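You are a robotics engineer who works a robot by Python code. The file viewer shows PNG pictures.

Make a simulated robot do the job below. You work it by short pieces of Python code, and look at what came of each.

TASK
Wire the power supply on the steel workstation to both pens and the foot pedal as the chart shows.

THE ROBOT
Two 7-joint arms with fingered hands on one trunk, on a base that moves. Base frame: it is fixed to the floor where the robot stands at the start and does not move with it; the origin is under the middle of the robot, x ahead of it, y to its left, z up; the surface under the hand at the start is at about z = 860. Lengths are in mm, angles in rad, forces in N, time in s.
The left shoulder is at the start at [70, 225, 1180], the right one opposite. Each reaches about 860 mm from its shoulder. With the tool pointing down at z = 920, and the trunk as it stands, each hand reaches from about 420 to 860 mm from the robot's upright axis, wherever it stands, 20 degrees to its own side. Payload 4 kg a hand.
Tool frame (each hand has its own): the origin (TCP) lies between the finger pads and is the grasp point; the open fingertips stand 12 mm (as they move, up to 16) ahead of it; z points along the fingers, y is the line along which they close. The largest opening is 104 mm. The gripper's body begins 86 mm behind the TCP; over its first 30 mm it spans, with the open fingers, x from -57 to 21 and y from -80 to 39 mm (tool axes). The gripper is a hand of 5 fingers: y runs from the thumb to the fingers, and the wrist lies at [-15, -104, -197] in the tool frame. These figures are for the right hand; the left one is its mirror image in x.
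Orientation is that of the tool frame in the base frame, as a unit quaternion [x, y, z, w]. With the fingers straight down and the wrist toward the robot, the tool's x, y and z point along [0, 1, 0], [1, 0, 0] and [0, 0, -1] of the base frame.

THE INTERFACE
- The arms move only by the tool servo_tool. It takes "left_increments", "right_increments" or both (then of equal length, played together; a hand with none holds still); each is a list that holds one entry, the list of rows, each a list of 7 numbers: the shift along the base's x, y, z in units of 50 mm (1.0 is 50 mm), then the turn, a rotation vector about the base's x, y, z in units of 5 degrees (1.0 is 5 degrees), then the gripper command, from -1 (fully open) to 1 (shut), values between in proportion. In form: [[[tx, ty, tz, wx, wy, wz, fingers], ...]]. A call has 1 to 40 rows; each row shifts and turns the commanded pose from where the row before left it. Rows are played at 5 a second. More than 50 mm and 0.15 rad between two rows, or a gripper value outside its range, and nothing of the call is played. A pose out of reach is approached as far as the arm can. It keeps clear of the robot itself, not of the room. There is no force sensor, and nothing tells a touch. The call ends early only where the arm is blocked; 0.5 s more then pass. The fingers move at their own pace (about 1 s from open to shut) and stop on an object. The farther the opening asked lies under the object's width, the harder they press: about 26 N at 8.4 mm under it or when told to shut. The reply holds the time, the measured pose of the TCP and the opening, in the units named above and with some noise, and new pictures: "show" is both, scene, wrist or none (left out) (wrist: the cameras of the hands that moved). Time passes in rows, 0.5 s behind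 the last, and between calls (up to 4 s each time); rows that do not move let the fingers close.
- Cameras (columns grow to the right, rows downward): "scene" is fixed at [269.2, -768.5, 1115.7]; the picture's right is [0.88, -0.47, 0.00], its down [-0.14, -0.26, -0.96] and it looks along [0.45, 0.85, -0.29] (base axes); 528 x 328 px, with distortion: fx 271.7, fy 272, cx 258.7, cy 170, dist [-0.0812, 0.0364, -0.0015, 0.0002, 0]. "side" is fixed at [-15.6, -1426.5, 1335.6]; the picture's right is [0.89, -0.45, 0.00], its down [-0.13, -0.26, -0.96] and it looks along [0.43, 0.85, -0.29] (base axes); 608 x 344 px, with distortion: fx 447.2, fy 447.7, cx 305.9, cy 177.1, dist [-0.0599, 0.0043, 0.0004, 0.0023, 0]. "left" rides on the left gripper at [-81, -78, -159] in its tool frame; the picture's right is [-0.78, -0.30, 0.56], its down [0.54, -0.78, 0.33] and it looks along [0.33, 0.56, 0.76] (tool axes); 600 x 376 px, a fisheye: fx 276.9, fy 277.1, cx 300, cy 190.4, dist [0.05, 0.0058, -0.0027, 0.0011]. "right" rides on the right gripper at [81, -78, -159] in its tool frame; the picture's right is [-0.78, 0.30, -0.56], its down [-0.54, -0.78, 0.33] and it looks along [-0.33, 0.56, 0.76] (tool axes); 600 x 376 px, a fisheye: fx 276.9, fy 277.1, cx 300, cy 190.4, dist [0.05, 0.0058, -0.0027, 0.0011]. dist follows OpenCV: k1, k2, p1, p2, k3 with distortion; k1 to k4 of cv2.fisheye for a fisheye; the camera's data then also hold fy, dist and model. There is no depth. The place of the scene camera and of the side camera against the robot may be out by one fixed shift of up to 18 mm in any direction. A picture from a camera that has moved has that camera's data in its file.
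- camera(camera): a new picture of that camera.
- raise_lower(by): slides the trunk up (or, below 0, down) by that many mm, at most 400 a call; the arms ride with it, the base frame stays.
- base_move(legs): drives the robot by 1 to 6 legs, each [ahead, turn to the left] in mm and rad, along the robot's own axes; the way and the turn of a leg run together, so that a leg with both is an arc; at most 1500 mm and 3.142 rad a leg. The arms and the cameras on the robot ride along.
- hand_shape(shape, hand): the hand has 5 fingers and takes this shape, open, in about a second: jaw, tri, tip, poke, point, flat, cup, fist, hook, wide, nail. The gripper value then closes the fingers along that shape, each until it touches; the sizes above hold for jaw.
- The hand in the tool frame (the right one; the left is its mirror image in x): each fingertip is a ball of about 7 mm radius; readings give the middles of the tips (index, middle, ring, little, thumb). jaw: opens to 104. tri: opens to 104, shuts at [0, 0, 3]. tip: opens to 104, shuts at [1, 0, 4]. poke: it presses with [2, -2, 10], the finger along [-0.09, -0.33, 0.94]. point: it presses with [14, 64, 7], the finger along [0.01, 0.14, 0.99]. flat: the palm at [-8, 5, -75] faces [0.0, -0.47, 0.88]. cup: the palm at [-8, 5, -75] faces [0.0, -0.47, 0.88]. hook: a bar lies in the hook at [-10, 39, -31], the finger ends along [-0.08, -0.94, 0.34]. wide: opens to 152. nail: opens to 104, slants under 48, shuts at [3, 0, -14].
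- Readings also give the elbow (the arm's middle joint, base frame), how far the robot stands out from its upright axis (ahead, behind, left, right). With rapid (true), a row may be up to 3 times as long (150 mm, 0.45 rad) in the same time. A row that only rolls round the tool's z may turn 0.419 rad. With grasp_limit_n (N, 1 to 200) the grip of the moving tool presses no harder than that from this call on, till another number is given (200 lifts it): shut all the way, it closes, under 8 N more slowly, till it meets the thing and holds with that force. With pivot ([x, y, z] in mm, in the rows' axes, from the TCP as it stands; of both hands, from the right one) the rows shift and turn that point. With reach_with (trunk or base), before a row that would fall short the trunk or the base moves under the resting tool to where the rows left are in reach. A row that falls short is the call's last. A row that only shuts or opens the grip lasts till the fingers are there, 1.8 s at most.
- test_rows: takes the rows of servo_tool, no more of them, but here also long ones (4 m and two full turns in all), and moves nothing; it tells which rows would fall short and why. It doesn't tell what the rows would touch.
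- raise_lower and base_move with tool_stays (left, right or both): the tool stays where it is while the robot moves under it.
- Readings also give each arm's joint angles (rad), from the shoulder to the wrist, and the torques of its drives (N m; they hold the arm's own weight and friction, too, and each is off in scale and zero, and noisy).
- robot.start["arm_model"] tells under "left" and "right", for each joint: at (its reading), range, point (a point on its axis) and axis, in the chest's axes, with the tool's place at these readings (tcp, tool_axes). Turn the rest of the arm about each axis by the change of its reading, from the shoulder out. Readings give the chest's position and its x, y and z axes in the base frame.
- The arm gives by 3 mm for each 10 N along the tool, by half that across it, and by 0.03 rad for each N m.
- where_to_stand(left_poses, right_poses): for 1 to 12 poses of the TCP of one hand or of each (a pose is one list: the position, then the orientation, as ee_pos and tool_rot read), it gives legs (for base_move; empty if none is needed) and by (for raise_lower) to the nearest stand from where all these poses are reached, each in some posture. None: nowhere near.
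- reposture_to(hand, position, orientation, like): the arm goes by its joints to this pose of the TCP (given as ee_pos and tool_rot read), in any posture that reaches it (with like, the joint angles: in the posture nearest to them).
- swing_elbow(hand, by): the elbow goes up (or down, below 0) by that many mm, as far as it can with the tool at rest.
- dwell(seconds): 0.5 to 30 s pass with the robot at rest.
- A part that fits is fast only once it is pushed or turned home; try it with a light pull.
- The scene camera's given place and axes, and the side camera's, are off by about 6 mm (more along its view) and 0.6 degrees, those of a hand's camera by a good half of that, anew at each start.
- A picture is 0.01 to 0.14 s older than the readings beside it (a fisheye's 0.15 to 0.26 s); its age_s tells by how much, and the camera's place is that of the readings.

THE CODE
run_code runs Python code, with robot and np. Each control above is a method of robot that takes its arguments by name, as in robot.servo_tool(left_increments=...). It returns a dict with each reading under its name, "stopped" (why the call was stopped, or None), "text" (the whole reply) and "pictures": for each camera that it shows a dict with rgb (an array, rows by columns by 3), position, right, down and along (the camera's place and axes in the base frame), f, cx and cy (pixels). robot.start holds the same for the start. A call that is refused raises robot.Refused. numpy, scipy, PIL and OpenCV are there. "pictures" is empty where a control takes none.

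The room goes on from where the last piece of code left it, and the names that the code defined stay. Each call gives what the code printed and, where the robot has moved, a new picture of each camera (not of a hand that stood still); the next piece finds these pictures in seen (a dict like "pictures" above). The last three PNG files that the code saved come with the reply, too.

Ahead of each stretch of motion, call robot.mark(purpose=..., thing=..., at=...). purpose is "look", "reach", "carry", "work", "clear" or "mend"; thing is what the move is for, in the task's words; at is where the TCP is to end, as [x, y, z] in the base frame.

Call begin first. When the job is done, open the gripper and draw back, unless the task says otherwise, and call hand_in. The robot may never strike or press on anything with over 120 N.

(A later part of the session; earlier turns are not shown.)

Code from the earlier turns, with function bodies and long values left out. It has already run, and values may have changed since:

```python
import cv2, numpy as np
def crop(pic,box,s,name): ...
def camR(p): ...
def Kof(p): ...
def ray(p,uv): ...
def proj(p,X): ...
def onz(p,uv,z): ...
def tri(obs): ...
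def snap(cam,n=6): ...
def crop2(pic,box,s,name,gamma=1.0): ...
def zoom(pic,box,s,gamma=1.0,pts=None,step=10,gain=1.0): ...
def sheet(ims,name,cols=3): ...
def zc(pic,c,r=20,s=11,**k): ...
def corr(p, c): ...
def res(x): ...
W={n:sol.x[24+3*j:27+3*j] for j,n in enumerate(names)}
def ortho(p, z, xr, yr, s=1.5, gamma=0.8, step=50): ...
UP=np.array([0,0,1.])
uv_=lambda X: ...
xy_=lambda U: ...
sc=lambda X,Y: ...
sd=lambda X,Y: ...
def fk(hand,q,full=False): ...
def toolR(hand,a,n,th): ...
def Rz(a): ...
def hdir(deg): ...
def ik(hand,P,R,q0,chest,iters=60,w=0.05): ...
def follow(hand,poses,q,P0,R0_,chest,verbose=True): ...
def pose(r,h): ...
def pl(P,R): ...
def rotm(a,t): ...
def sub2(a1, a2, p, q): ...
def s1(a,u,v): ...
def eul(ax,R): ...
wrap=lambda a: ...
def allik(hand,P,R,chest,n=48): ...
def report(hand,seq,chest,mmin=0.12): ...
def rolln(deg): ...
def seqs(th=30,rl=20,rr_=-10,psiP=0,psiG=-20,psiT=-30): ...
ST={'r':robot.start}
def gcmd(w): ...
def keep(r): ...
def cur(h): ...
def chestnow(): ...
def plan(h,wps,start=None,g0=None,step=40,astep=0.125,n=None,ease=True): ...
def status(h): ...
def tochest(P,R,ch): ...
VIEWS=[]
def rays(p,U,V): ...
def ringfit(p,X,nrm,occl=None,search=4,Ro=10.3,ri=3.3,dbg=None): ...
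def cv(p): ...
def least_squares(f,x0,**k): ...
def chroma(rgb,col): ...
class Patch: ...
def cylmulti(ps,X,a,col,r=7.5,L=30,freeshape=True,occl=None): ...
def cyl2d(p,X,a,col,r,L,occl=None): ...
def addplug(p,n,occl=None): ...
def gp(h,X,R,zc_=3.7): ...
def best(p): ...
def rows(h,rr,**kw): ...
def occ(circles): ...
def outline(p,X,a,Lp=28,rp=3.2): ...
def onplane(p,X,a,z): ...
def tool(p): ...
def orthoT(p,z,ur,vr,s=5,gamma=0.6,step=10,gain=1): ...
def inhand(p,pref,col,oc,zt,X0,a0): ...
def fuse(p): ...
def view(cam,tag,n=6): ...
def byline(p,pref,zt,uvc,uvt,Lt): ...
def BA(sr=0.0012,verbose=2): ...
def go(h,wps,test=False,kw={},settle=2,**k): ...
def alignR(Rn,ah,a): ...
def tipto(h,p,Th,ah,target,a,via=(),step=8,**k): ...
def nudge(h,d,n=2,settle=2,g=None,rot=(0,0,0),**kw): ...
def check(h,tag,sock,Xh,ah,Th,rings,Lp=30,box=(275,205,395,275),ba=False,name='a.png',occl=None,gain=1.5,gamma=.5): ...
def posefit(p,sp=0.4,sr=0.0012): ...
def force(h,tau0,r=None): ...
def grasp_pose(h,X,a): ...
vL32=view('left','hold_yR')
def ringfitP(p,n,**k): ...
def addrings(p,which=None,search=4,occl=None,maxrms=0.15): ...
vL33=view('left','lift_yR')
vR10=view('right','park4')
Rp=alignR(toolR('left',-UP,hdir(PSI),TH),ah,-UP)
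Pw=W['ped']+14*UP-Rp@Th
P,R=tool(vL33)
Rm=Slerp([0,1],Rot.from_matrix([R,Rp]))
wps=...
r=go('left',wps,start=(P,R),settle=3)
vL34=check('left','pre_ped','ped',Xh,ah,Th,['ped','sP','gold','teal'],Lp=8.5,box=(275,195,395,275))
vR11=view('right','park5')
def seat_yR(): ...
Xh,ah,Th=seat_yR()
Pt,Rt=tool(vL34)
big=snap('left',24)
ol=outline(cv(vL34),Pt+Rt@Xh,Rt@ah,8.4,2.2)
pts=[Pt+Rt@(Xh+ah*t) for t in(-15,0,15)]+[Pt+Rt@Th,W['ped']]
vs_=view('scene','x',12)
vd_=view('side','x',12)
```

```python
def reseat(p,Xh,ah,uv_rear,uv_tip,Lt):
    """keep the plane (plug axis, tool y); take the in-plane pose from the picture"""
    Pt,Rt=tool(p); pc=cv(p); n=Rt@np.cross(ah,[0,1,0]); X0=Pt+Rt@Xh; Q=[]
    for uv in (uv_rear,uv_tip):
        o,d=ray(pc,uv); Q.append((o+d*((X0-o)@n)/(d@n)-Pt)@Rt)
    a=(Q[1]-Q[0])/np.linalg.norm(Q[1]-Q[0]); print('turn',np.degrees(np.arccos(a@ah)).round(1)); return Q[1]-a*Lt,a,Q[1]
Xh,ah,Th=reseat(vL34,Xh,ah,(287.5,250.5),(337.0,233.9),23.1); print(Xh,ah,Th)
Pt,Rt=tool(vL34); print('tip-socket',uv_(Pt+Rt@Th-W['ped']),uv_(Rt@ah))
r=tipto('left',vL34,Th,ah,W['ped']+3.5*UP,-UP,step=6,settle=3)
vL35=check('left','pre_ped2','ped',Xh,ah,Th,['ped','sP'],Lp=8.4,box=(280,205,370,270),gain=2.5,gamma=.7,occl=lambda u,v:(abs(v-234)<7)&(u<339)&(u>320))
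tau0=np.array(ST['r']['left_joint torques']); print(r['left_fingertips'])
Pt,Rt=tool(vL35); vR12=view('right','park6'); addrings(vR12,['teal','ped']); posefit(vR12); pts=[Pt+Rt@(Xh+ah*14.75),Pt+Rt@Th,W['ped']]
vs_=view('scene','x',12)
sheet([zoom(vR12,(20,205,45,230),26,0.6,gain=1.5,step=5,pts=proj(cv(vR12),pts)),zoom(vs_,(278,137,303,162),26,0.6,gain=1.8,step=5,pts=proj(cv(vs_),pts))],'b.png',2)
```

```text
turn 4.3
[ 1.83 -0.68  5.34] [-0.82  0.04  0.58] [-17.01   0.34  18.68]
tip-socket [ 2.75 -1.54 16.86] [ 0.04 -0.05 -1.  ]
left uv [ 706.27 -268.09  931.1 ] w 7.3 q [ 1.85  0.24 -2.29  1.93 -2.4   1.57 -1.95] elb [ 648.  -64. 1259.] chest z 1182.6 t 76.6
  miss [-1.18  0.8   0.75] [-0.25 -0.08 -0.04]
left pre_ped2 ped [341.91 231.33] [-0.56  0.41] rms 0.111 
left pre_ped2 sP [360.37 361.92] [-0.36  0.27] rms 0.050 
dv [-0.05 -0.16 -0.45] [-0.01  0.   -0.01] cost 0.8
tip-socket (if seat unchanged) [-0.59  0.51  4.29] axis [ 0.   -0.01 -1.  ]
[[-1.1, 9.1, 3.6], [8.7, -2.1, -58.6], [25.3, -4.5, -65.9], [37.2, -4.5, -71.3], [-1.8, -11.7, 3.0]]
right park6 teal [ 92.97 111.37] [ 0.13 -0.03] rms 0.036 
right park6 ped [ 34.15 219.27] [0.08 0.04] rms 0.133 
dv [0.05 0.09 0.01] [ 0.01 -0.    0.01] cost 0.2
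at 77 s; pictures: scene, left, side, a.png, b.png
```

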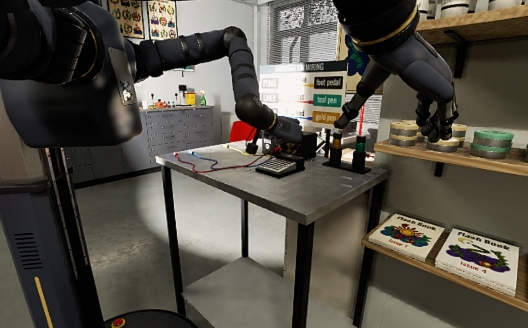

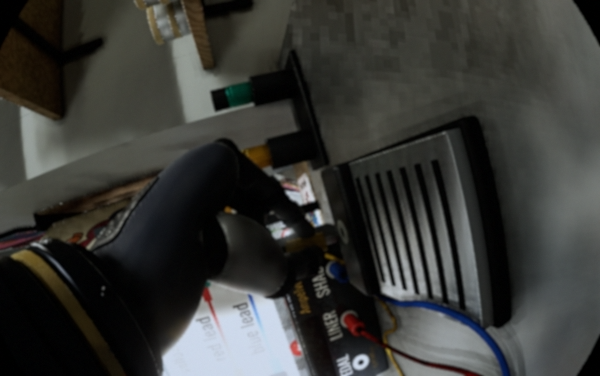

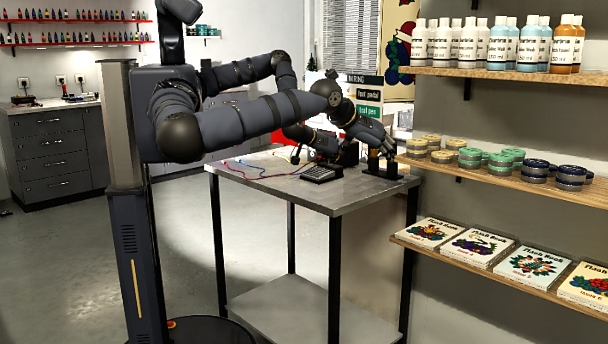

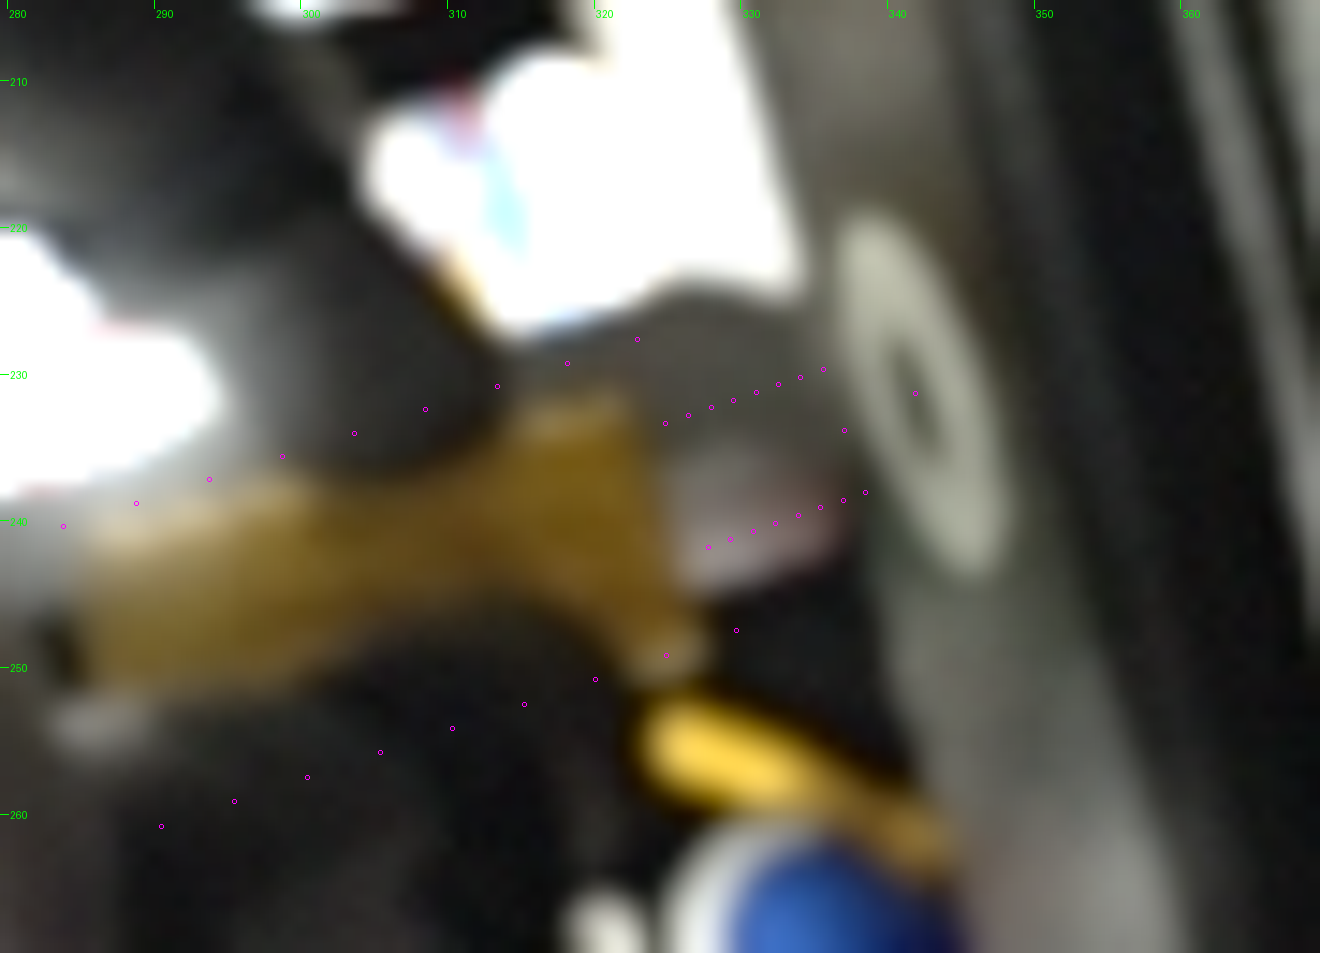

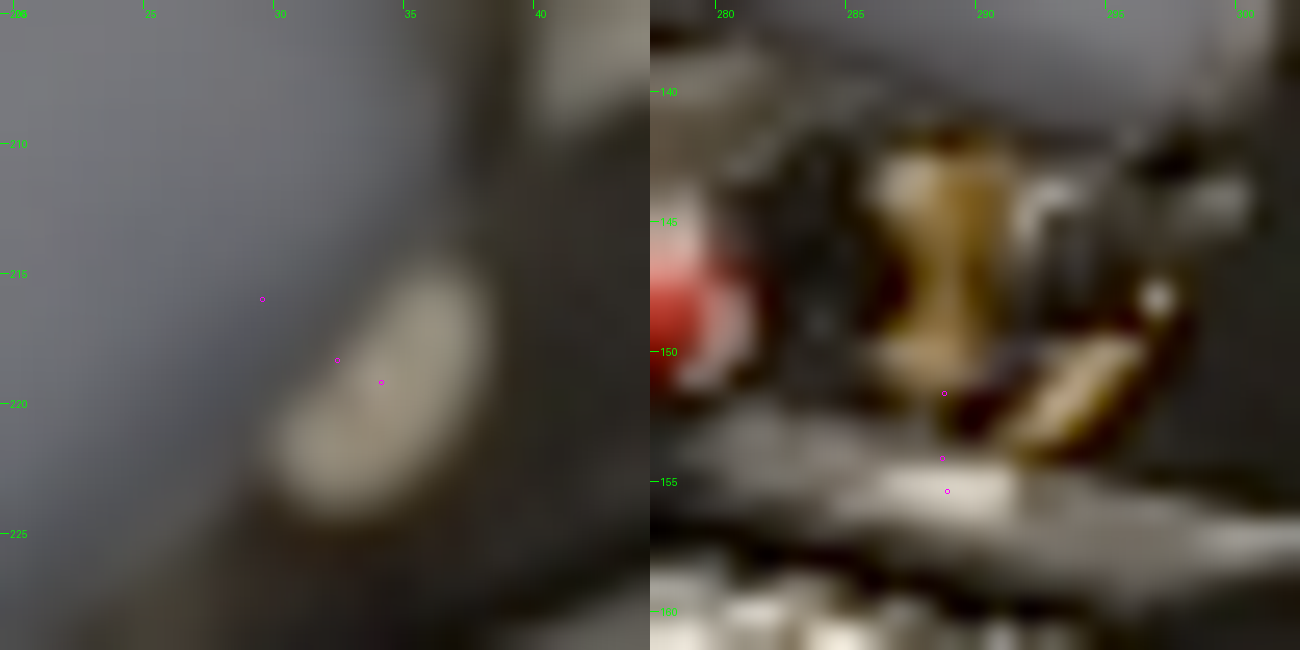

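```python
ims=[]; Pt,Rt=tool(vL35); ol=outline(cv(vL35),Pt+Rt@Xh,Rt@ah,8.4)
for i in range(3):
    r=keep(robot.dwell(seconds=0.5)); p=snap('left',10); print(r['left_fingertips'][0],r['left_fingertips'][4],r['left_grip_width'],r['clock'])
    ims.append(zoom(p,(280,215,355,262),9,0.7,gain=2.5,pts=ol))
sheet([zoom(vL35,(280,215,355,262),9,0.7,gain=2.5,pts=ol)]+ims,'a.png',2)
```

```text
[-1.1, 9.1, 3.6] [-1.8, -11.7, 3.0] 7.3 77.1
[-1.1, 9.1, 3.6] [-1.8, -11.7, 3.0] 7.6 77.6
[-1.1, 9.1, 3.6] [-1.8, -11.7, 3.0] 7.6 78.1
at 78 s; pictures: scene, side, a.png
```

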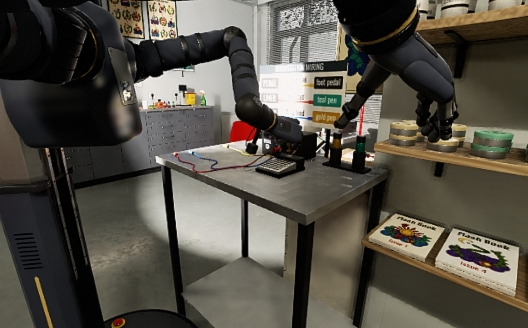

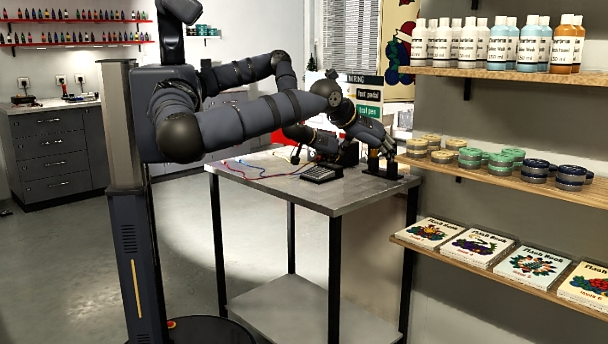

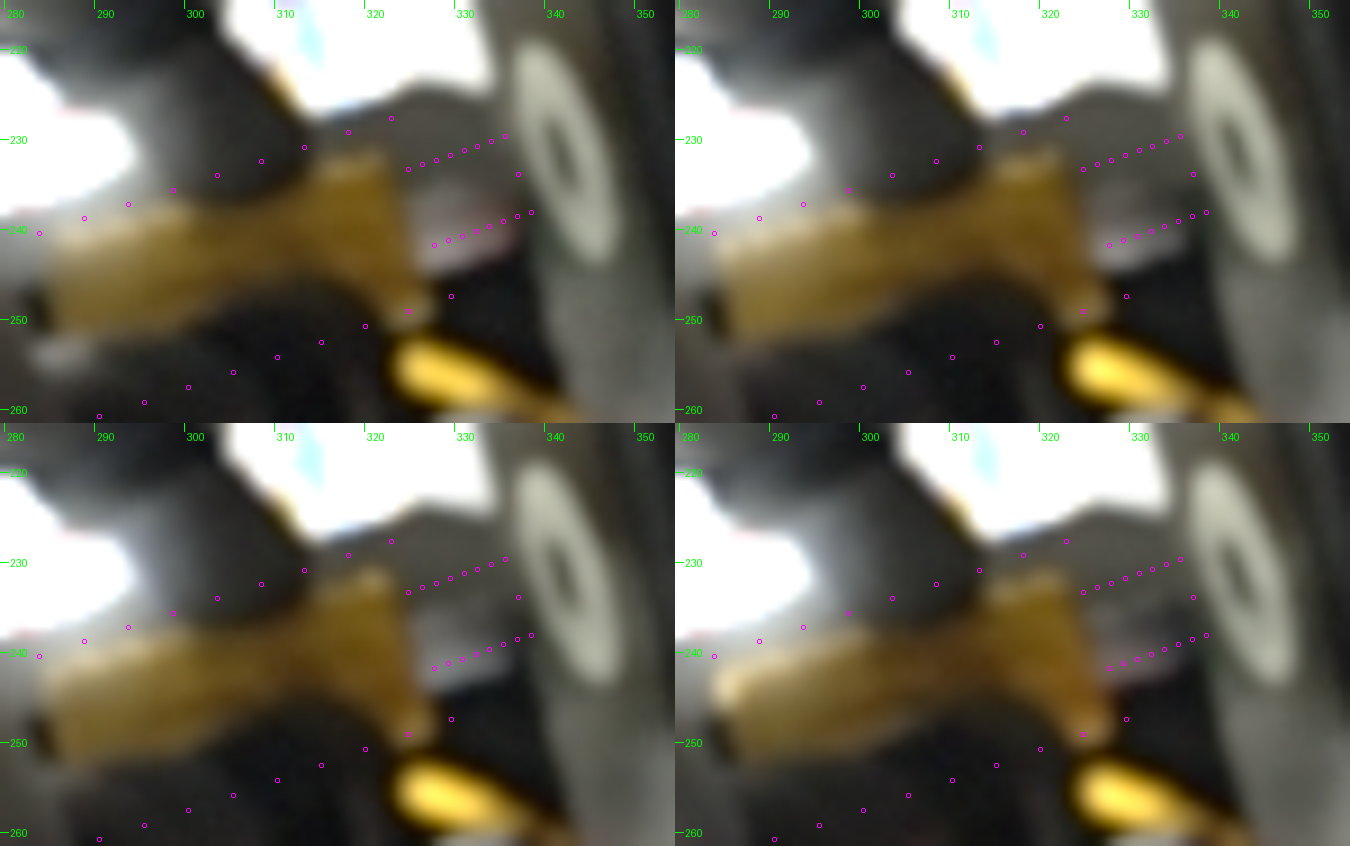

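```python
Xh,ah,Th=reseat(vL35,Xh,ah,(286.3,250.6),(336.3,237.9),23.1); print(Xh,ah,Th)
Pt,Rt=tool(vL35); print('tip-socket',uv_(Pt+Rt@Th-W['ped']),uv_(Rt@ah))
r=tipto('left',vL35,Th,ah,W['ped']+1.8*UP,-UP,step=3,settle=3)
vL36=check('left','pre_ped3','ped',Xh,ah,Th,['ped','sP'],Lp=8.4,box=(280,205,370,270),gain=2.5,gamma=.7,occl=lambda u,v:(abs(v-235)<7)&(u<340)&(u>320))
print(r['left_fingertips'],force('left',tau0))
```

```text
turn 4.6
[ 3.16 -1.65  4.4 ] [-0.82 -0.04  0.58] [-15.68  -2.49  17.74]
tip-socket [-2.17  2.78  6.02] [-0.04  0.06 -1.  ]
left uv [ 708.77 -270.52  927.9 ] w 7.6 q [ 1.83  0.23 -2.31  1.94 -2.46  1.6  -1.87] elb [ 645.  -68. 1253.] chest z 1182.6 t 79.2
  miss [ 0.81 -0.9   0.79] [0.3  0.08 0.21]
left pre_ped3 ped [339.43 239.15] [-1.2   1.79] rms 0.147 
left pre_ped3 sP [353.47 368.46] [-0.79  0.26] rms 0.058 
dv [-0.5  -1.03 -0.93] [0.02 0.   0.09] cost 9.5
tip-socket (if seat unchanged) [ 0.02 -1.35  2.15] axis [-0.  0. -1.]
[[-1.1, 9.1, 3.6], [8.7, -2.1, -58.6], [25.3, -4.5, -65.9], [37.2, -4.5, -71.3], [-1.8, -11.7, 3.0]] [-0.85 -0.22 -0.36]
at 79 s; pictures: scene, left, side, a.png
```

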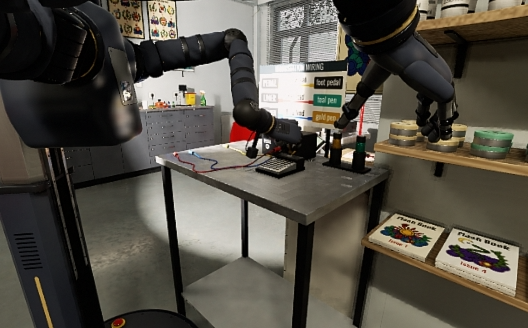

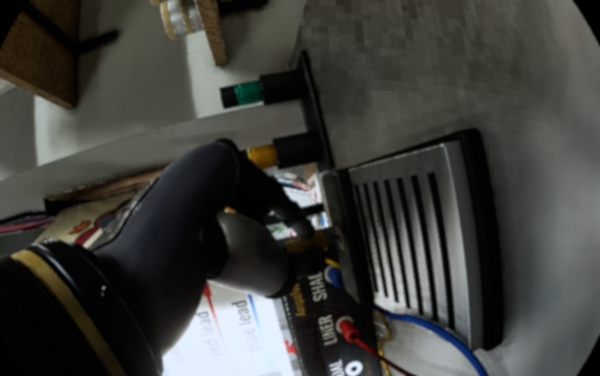

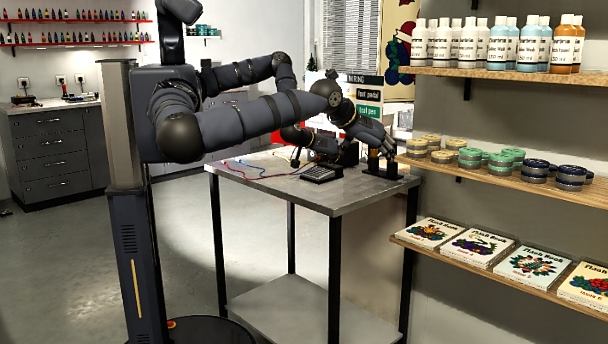

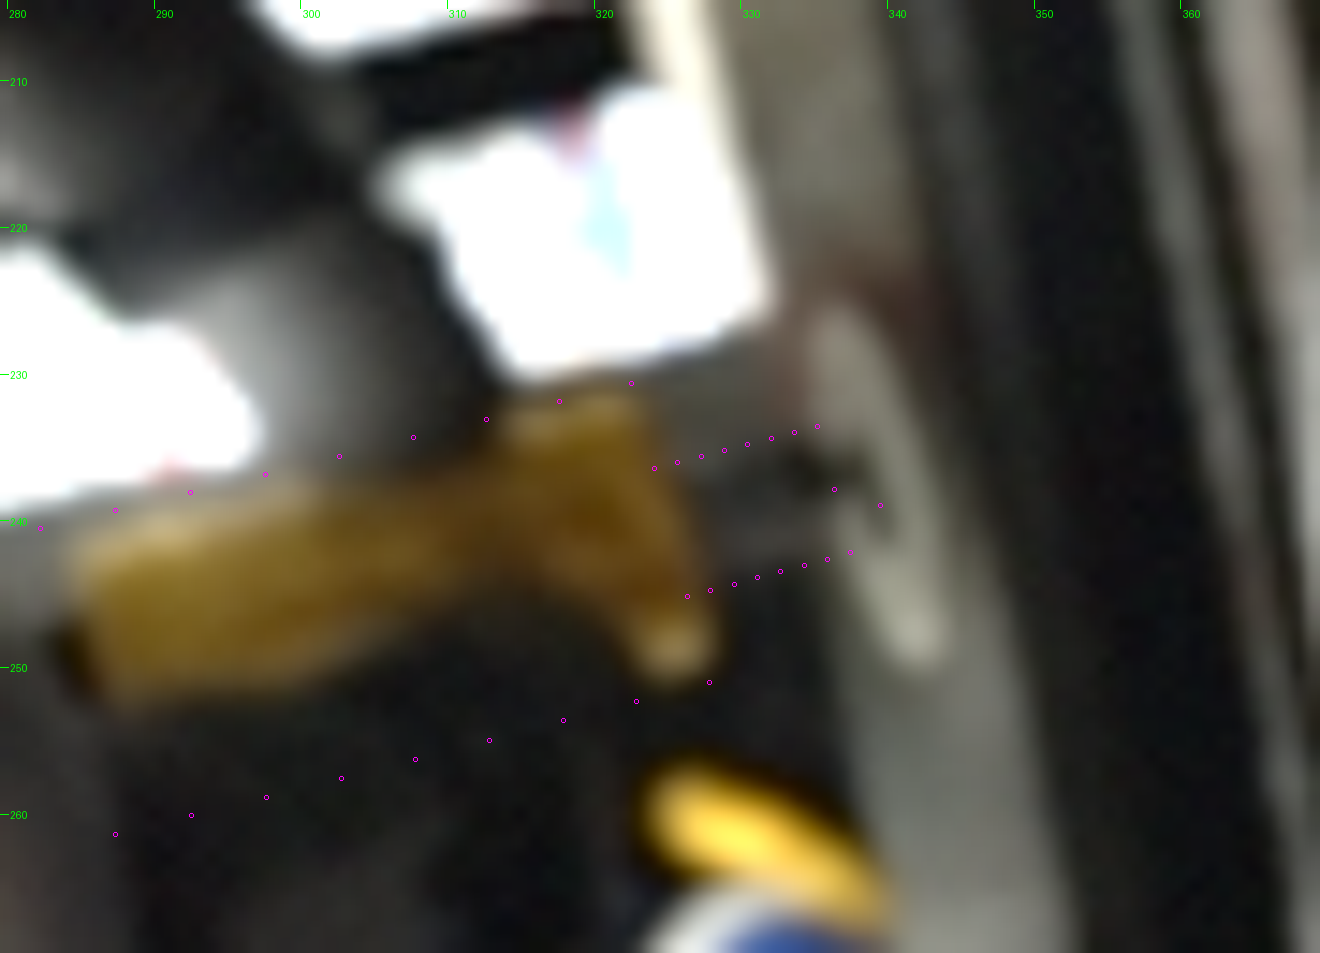

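```python
import inspect
P,R=cur('left')
robot.mark(purpose='work',thing='yellow cord plug into the foot pedal',at=[float(x) for x in P+np.array([0,0,-12])])
nudge('left',[0,0.4,-5],n=2,settle=3)
print(force('left',tau0))
p=check('left','vL37','ped',Xh,ah,Th,['ped'],Lp=8.5,box=(285,205,385,270))
```

```text
left uv [ 708.02 -269.88  920.9 ] w 0.1 q [ 1.82  0.23 -2.31  1.93 -2.47  1.6  -1.86] elb [ 648.  -70. 1248.] chest z 1182.6 t 80.7
[-0.29  0.41 -0.01]
left vL37 ped [331.91 239.13] [ 0.06 -0.23] rms 0.139 
dv [-0.01  0.14  0.07] [0. 0. 0.] cost 0.1
tip-socket (if seat unchanged) [ 0.22  0.   -3.39] axis [ 0.  0. -1.]
at 81 s; pictures: scene, left, side, a.png
```

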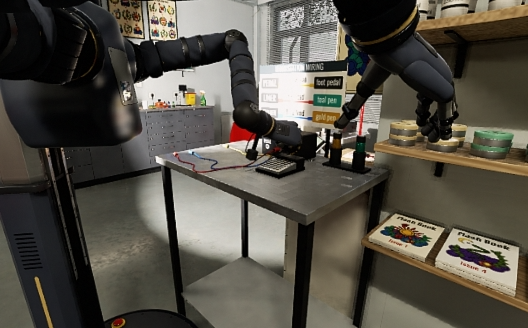

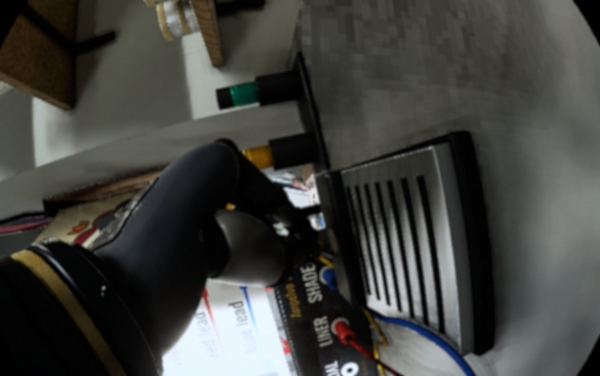

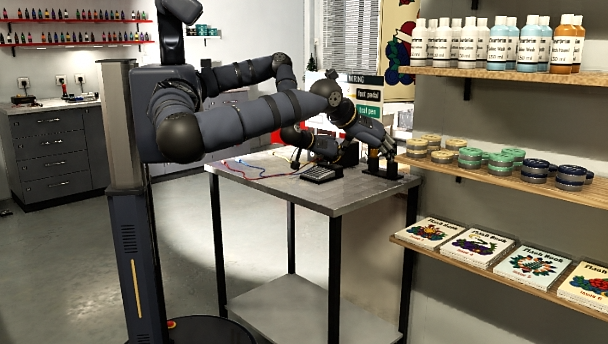

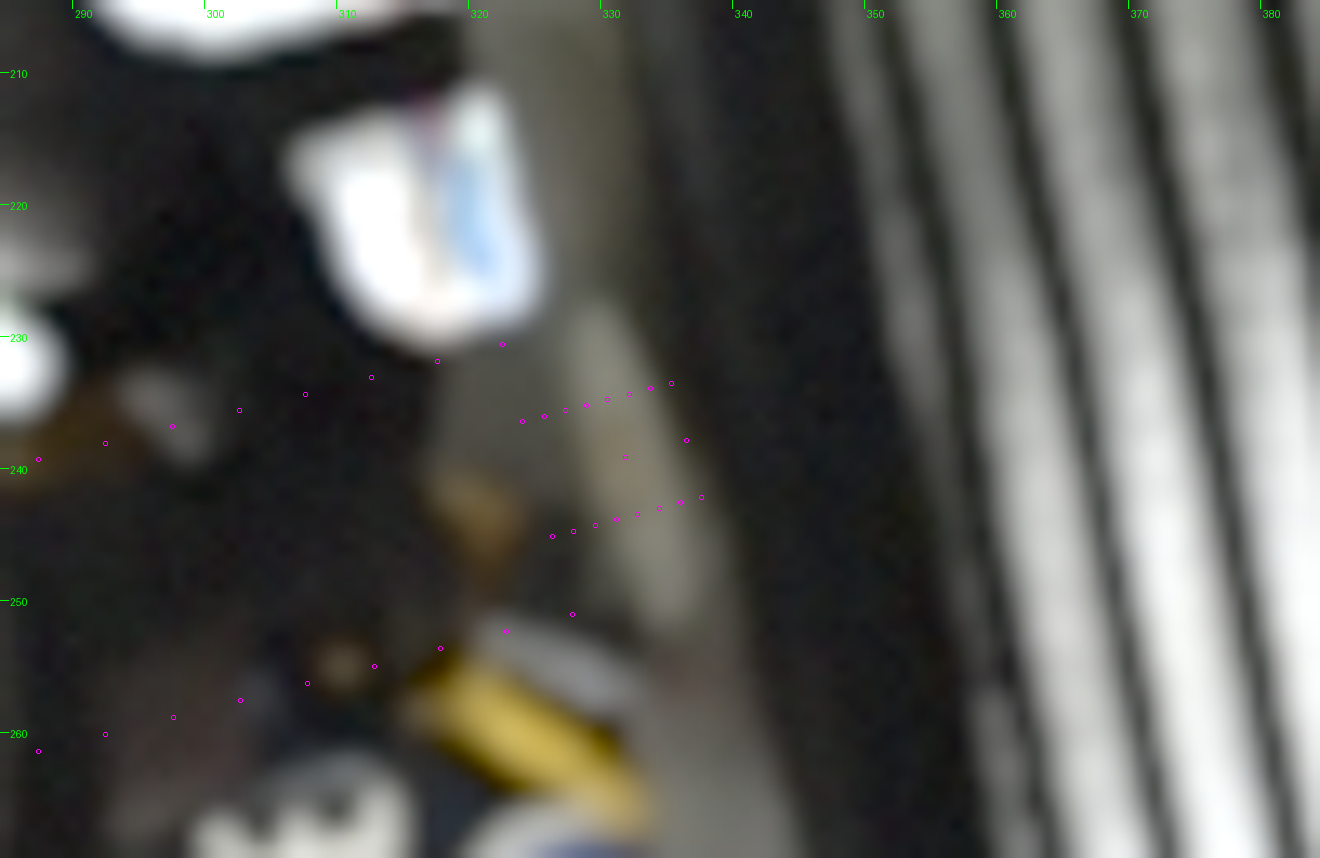

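```python
pp=[v for v in VIEWS if v['tag'] in('vL36','vL37')]
from PIL import Image
ims=[zoom(q,(270,200,380,280),6,.5,gain=1.8) for q in pp]
w=sum(i.size[0] for i in ims); im=Image.new('RGB',(w,ims[0].size[1])); x=0
for i in ims: im.paste(i,(x,0)); x+=i.size[0]
im.save('a.png')
for q in pp: print(uv_(q['tcp']),uv_(tool(q)[0]))
```

```text
[ 708.18 -269.87  921.82] [ 708.17 -269.73  921.9 ]
at 81 s; pictures: a.png
```

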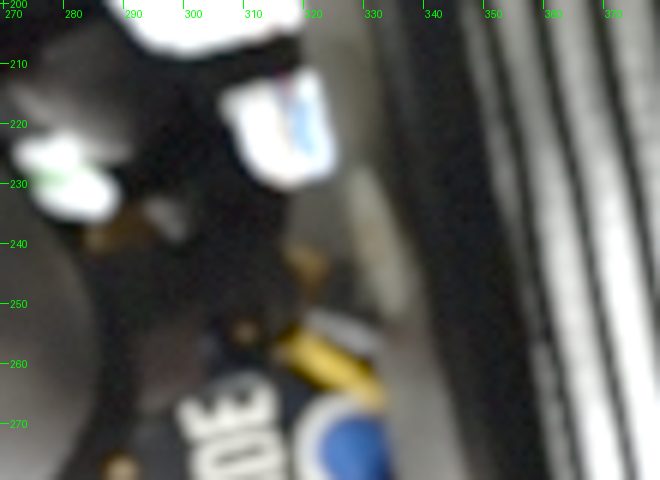

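```python
print([v['tag'] for v in VIEWS][-8:])
pp=VIEWS[-4:]
ims=[zoom(q,(280,205,370,275),7,.5,gain=1.8) for q in pp]
im=Image.new('RGB',(2*ims[0].size[0],2*ims[0].size[1]))
for k,i in enumerate(ims): im.paste(i,((k%2)*i.size[0],(k//2)*i.size[1]))
im.save('a.png')
```

```text
['lift_yR', 'park4', 'pre_ped', 'park5', 'pre_ped2', 'park6', 'pre_ped3', 'vL37']
at 81 s; pictures: a.png
```

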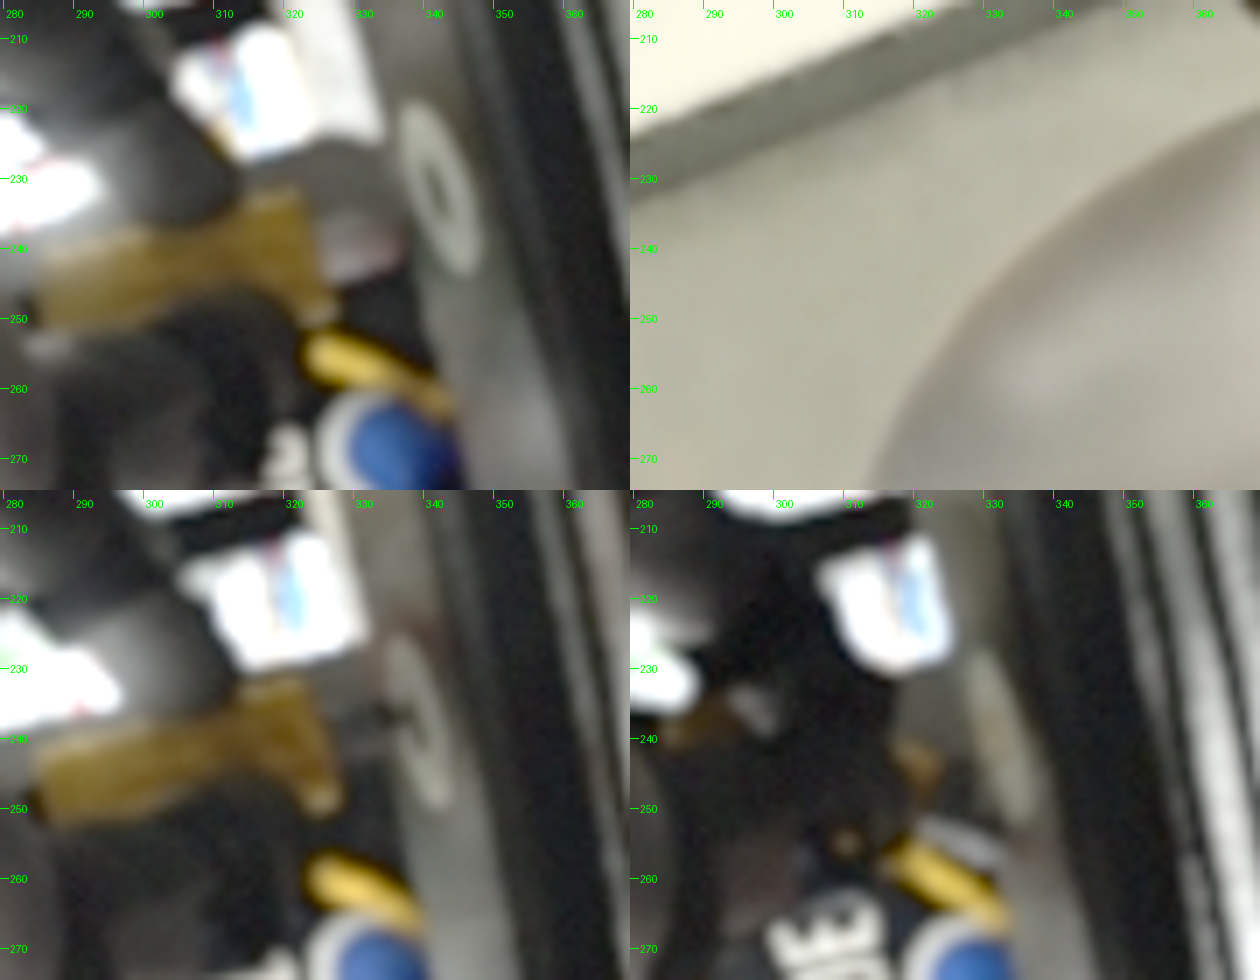

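```python
ps=snap('scene',6); pd=snap('side',6); pr=snap('right',6); pl=snap('left',6)
c=proj(ps,W['ped']); print(c)
zoom(ps,(c[0]-55,c[1]-40,c[0]+55,c[1]+40),11,.6,gain=1.5).save('a.png')
c=proj(pd,W['ped']); print(c)
zoom(pd,(c[0]-55,c[1]-40,c[0]+55,c[1]+40),11,.6,gain=1.5).save('b.png')
zoom(pl,(240,180,440,330),6,.5,gain=1.8).save('c.png')
print(ST['r']['left_fingertips'],ST['r']['left_grip_width'])
```

```text
[287.37 155.74]
[323.34 164.92]
[[-2.1, 3.8, 4.6], [8.6, -4.2, -50.0], [24.9, -7.5, -58.1], [35.5, -8.3, -65.7], [1.2, -5.3, 1.4]] 0.1
at 81 s; pictures: a.png, b.png, c.png
```

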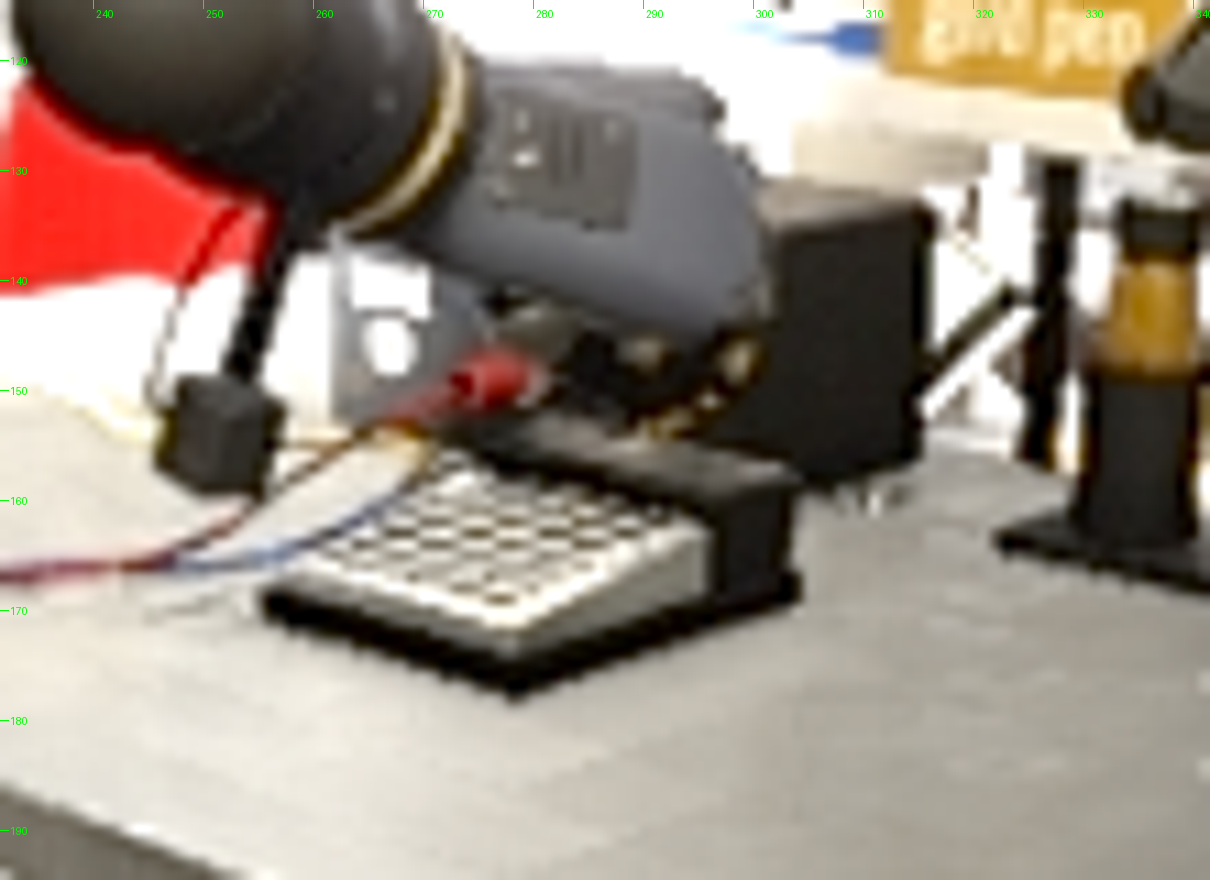

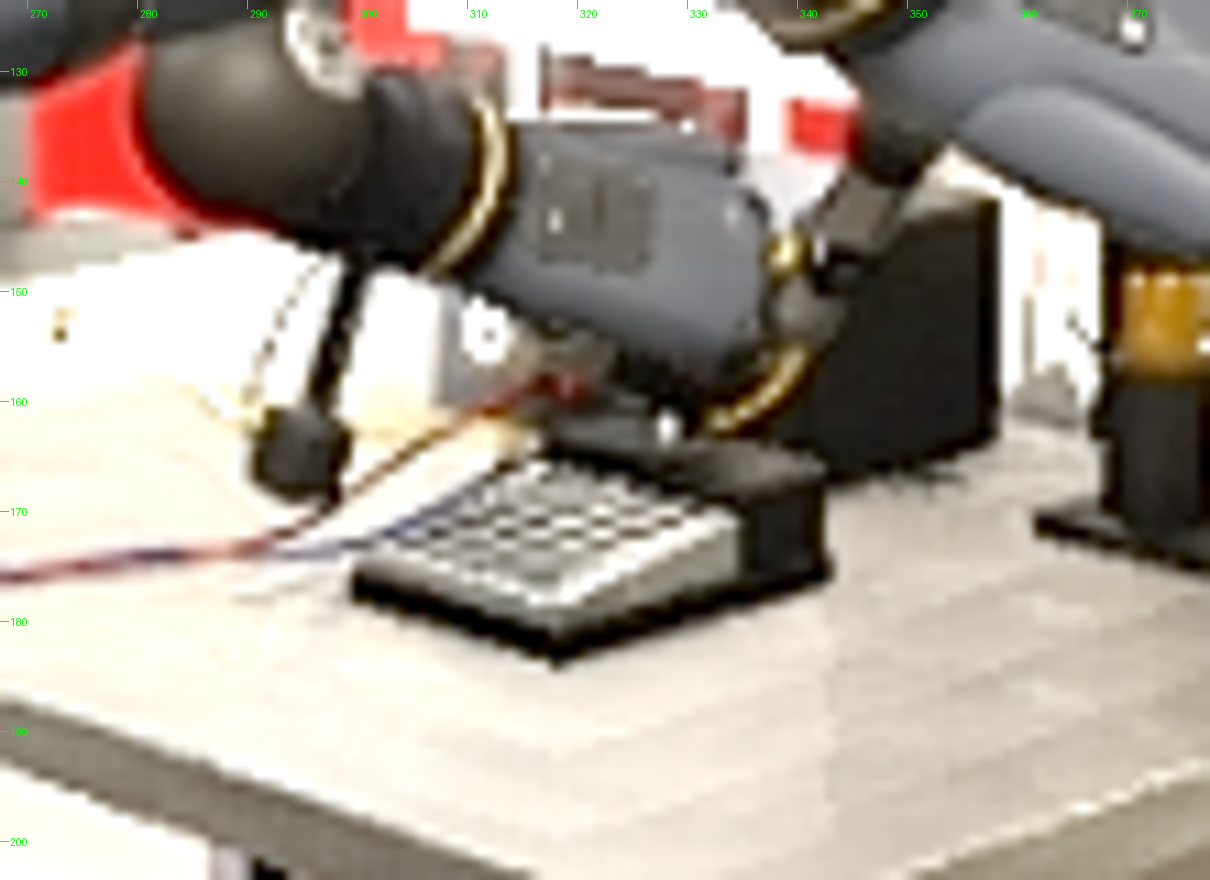

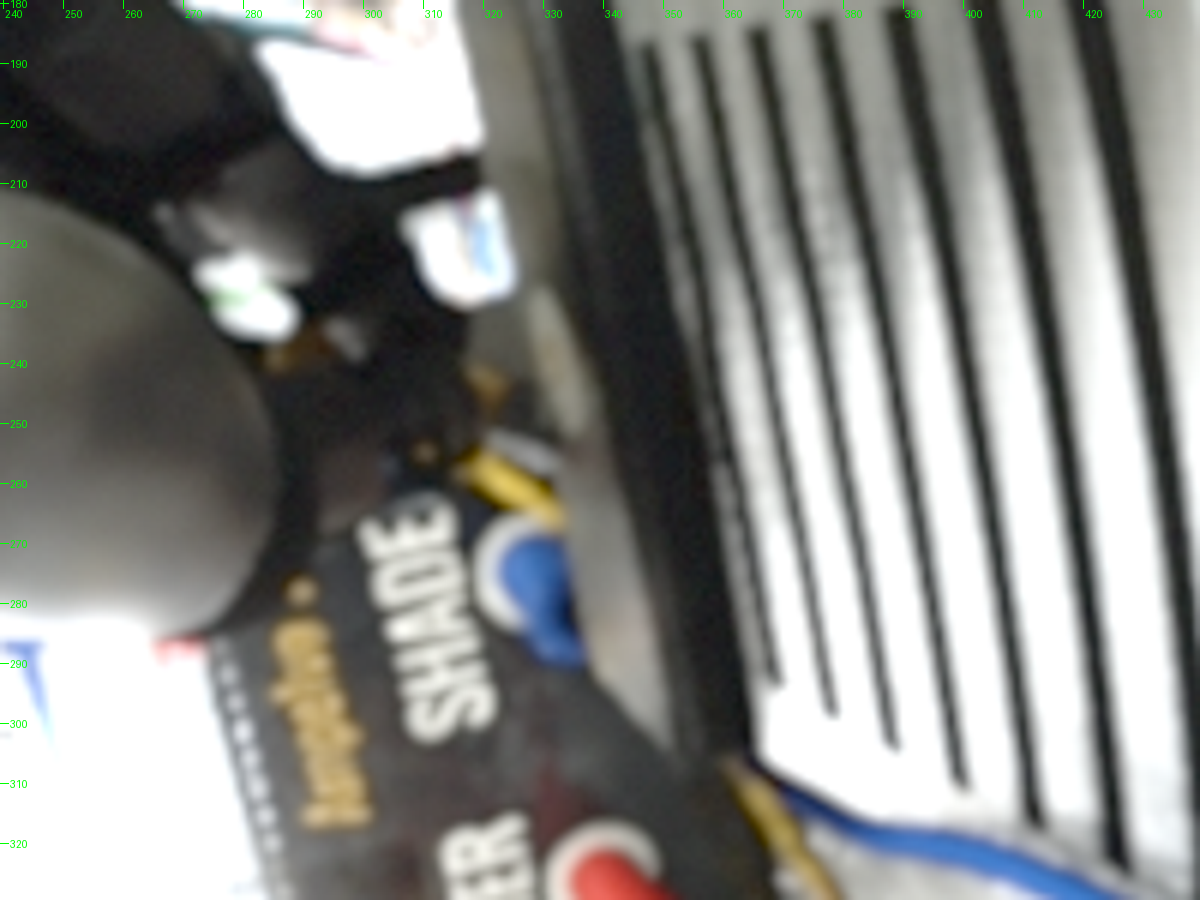

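```python
pr=view('right','park7')
c=proj(cv(pr),W['ped']); print(c)
zoom(pr,(c[0]-50,c[1]-40,c[0]+50,c[1]+40),12,.55,gain=1.6,pts=[c]).save('a.png')
p6=[v for v in VIEWS if v['tag']=='park6'][0]
zoom(p6,(c[0]-50,c[1]-40,c[0]+50,c[1]+40),12,.55,gain=1.6,pts=[c]).save('b.png')
Image.fromarray(np.asarray(pr['rgb']).astype(np.uint8)).resize((1200,752),Image.BICUBIC).save('c.png')
```

```text
[ 34.02 219.2 ]
at 81 s; pictures: a.png, b.png, c.png
```

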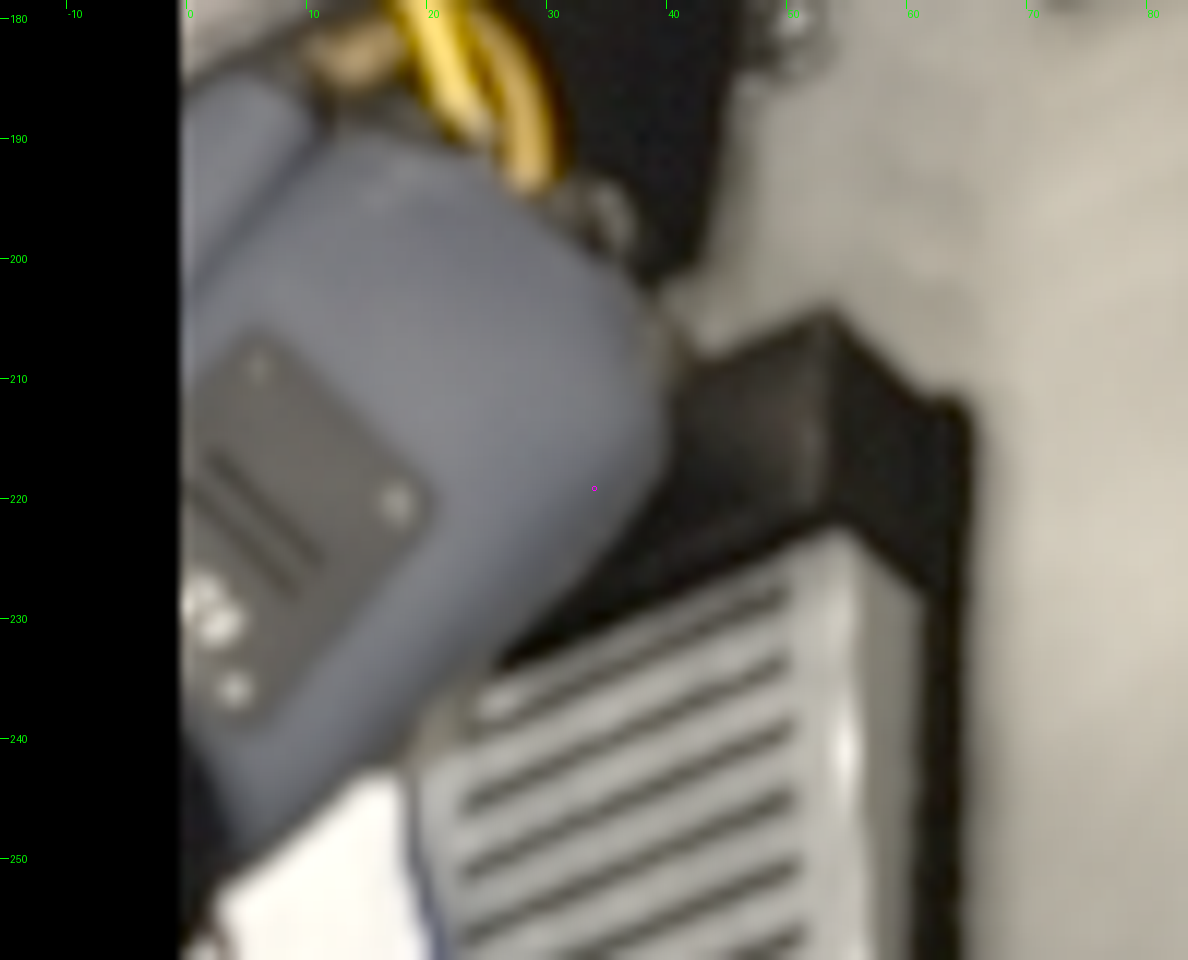

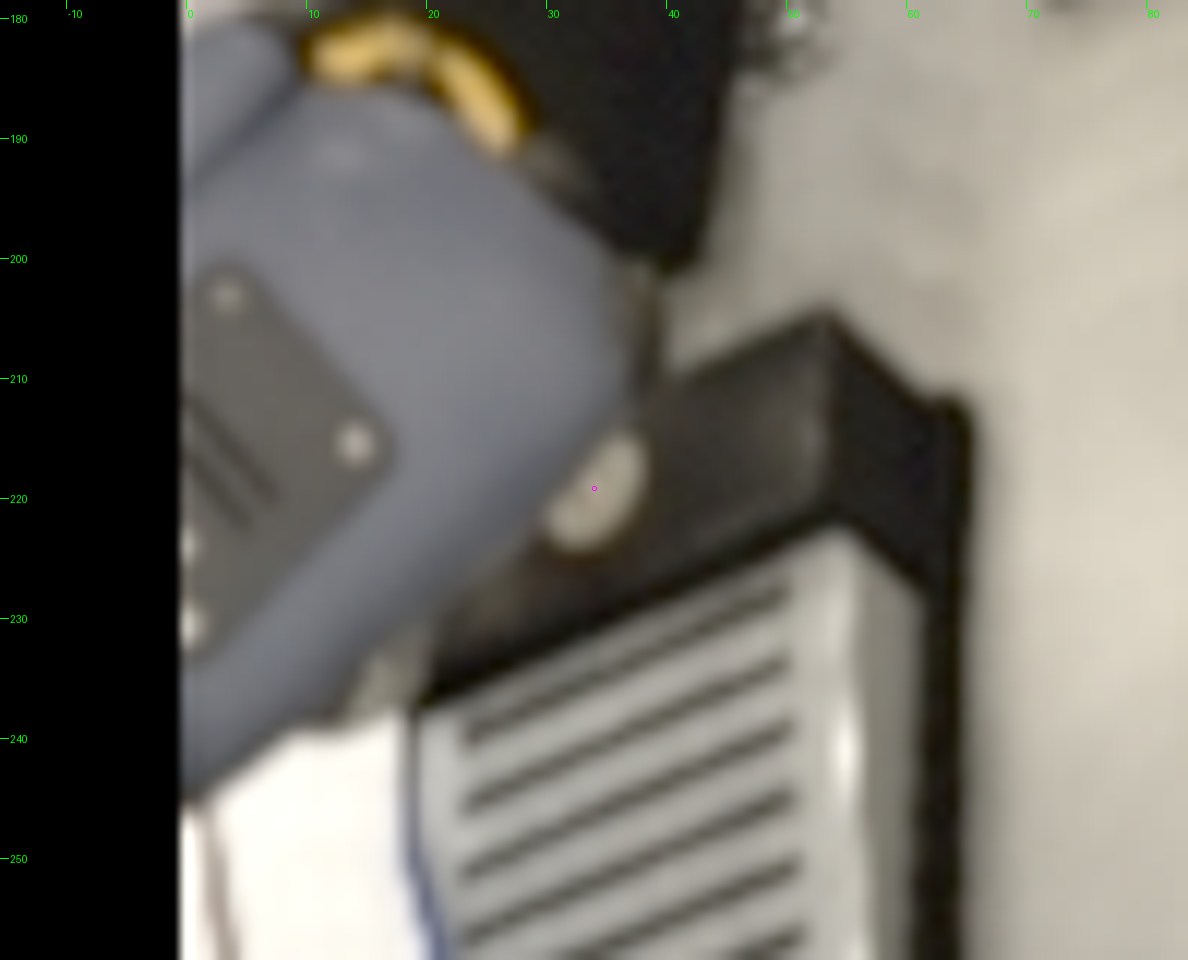

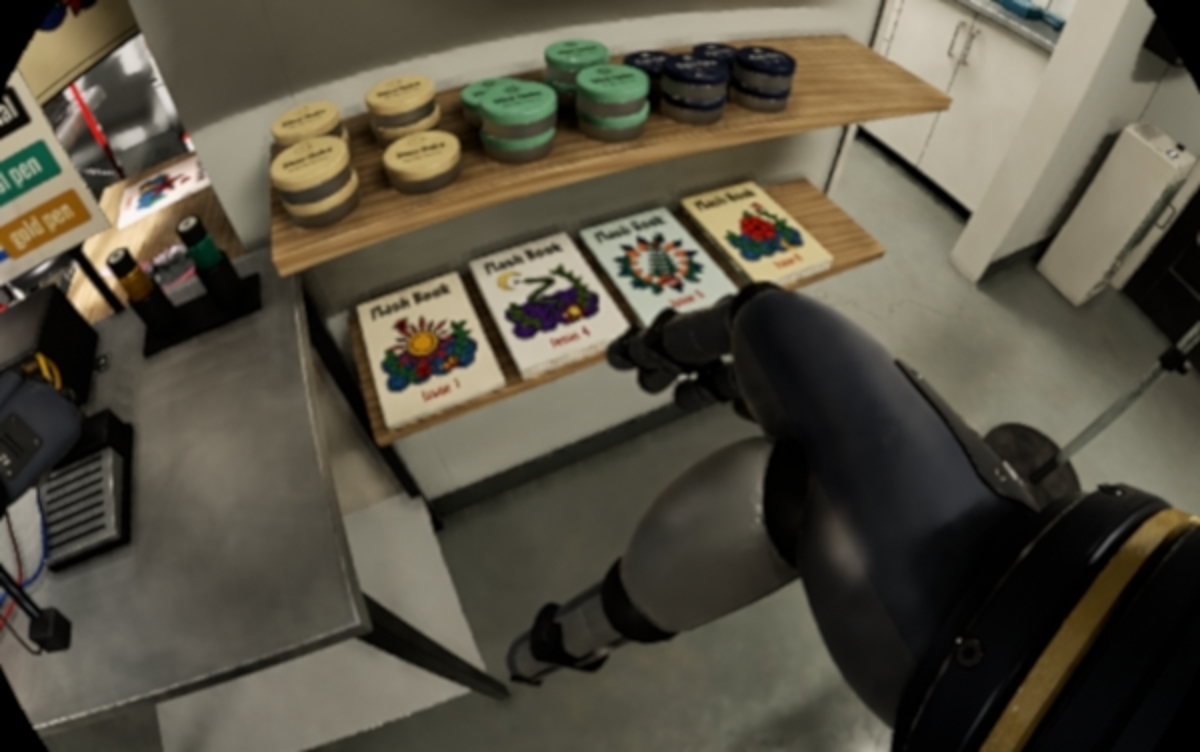

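```python
A=zoom(pr,(0,155,60,215),11,.55,gain=1.6); B=zoom(p6,(0,155,60,215),11,.55,gain=1.6)
im=Image.new('RGB',(1320,660)); im.paste(A,(0,0)); im.paste(B,(660,0)); im.save('a.png')
pl=snap('left',16)
zoom(pl,(270,215,350,280),16,.45,gain=3).save('b.png')
zoom(pl,(200,150,500,376),4.3,.5,gain=1.5).save('c.png')
```

```text
at 81 s; pictures: a.png, b.png, c.png
```

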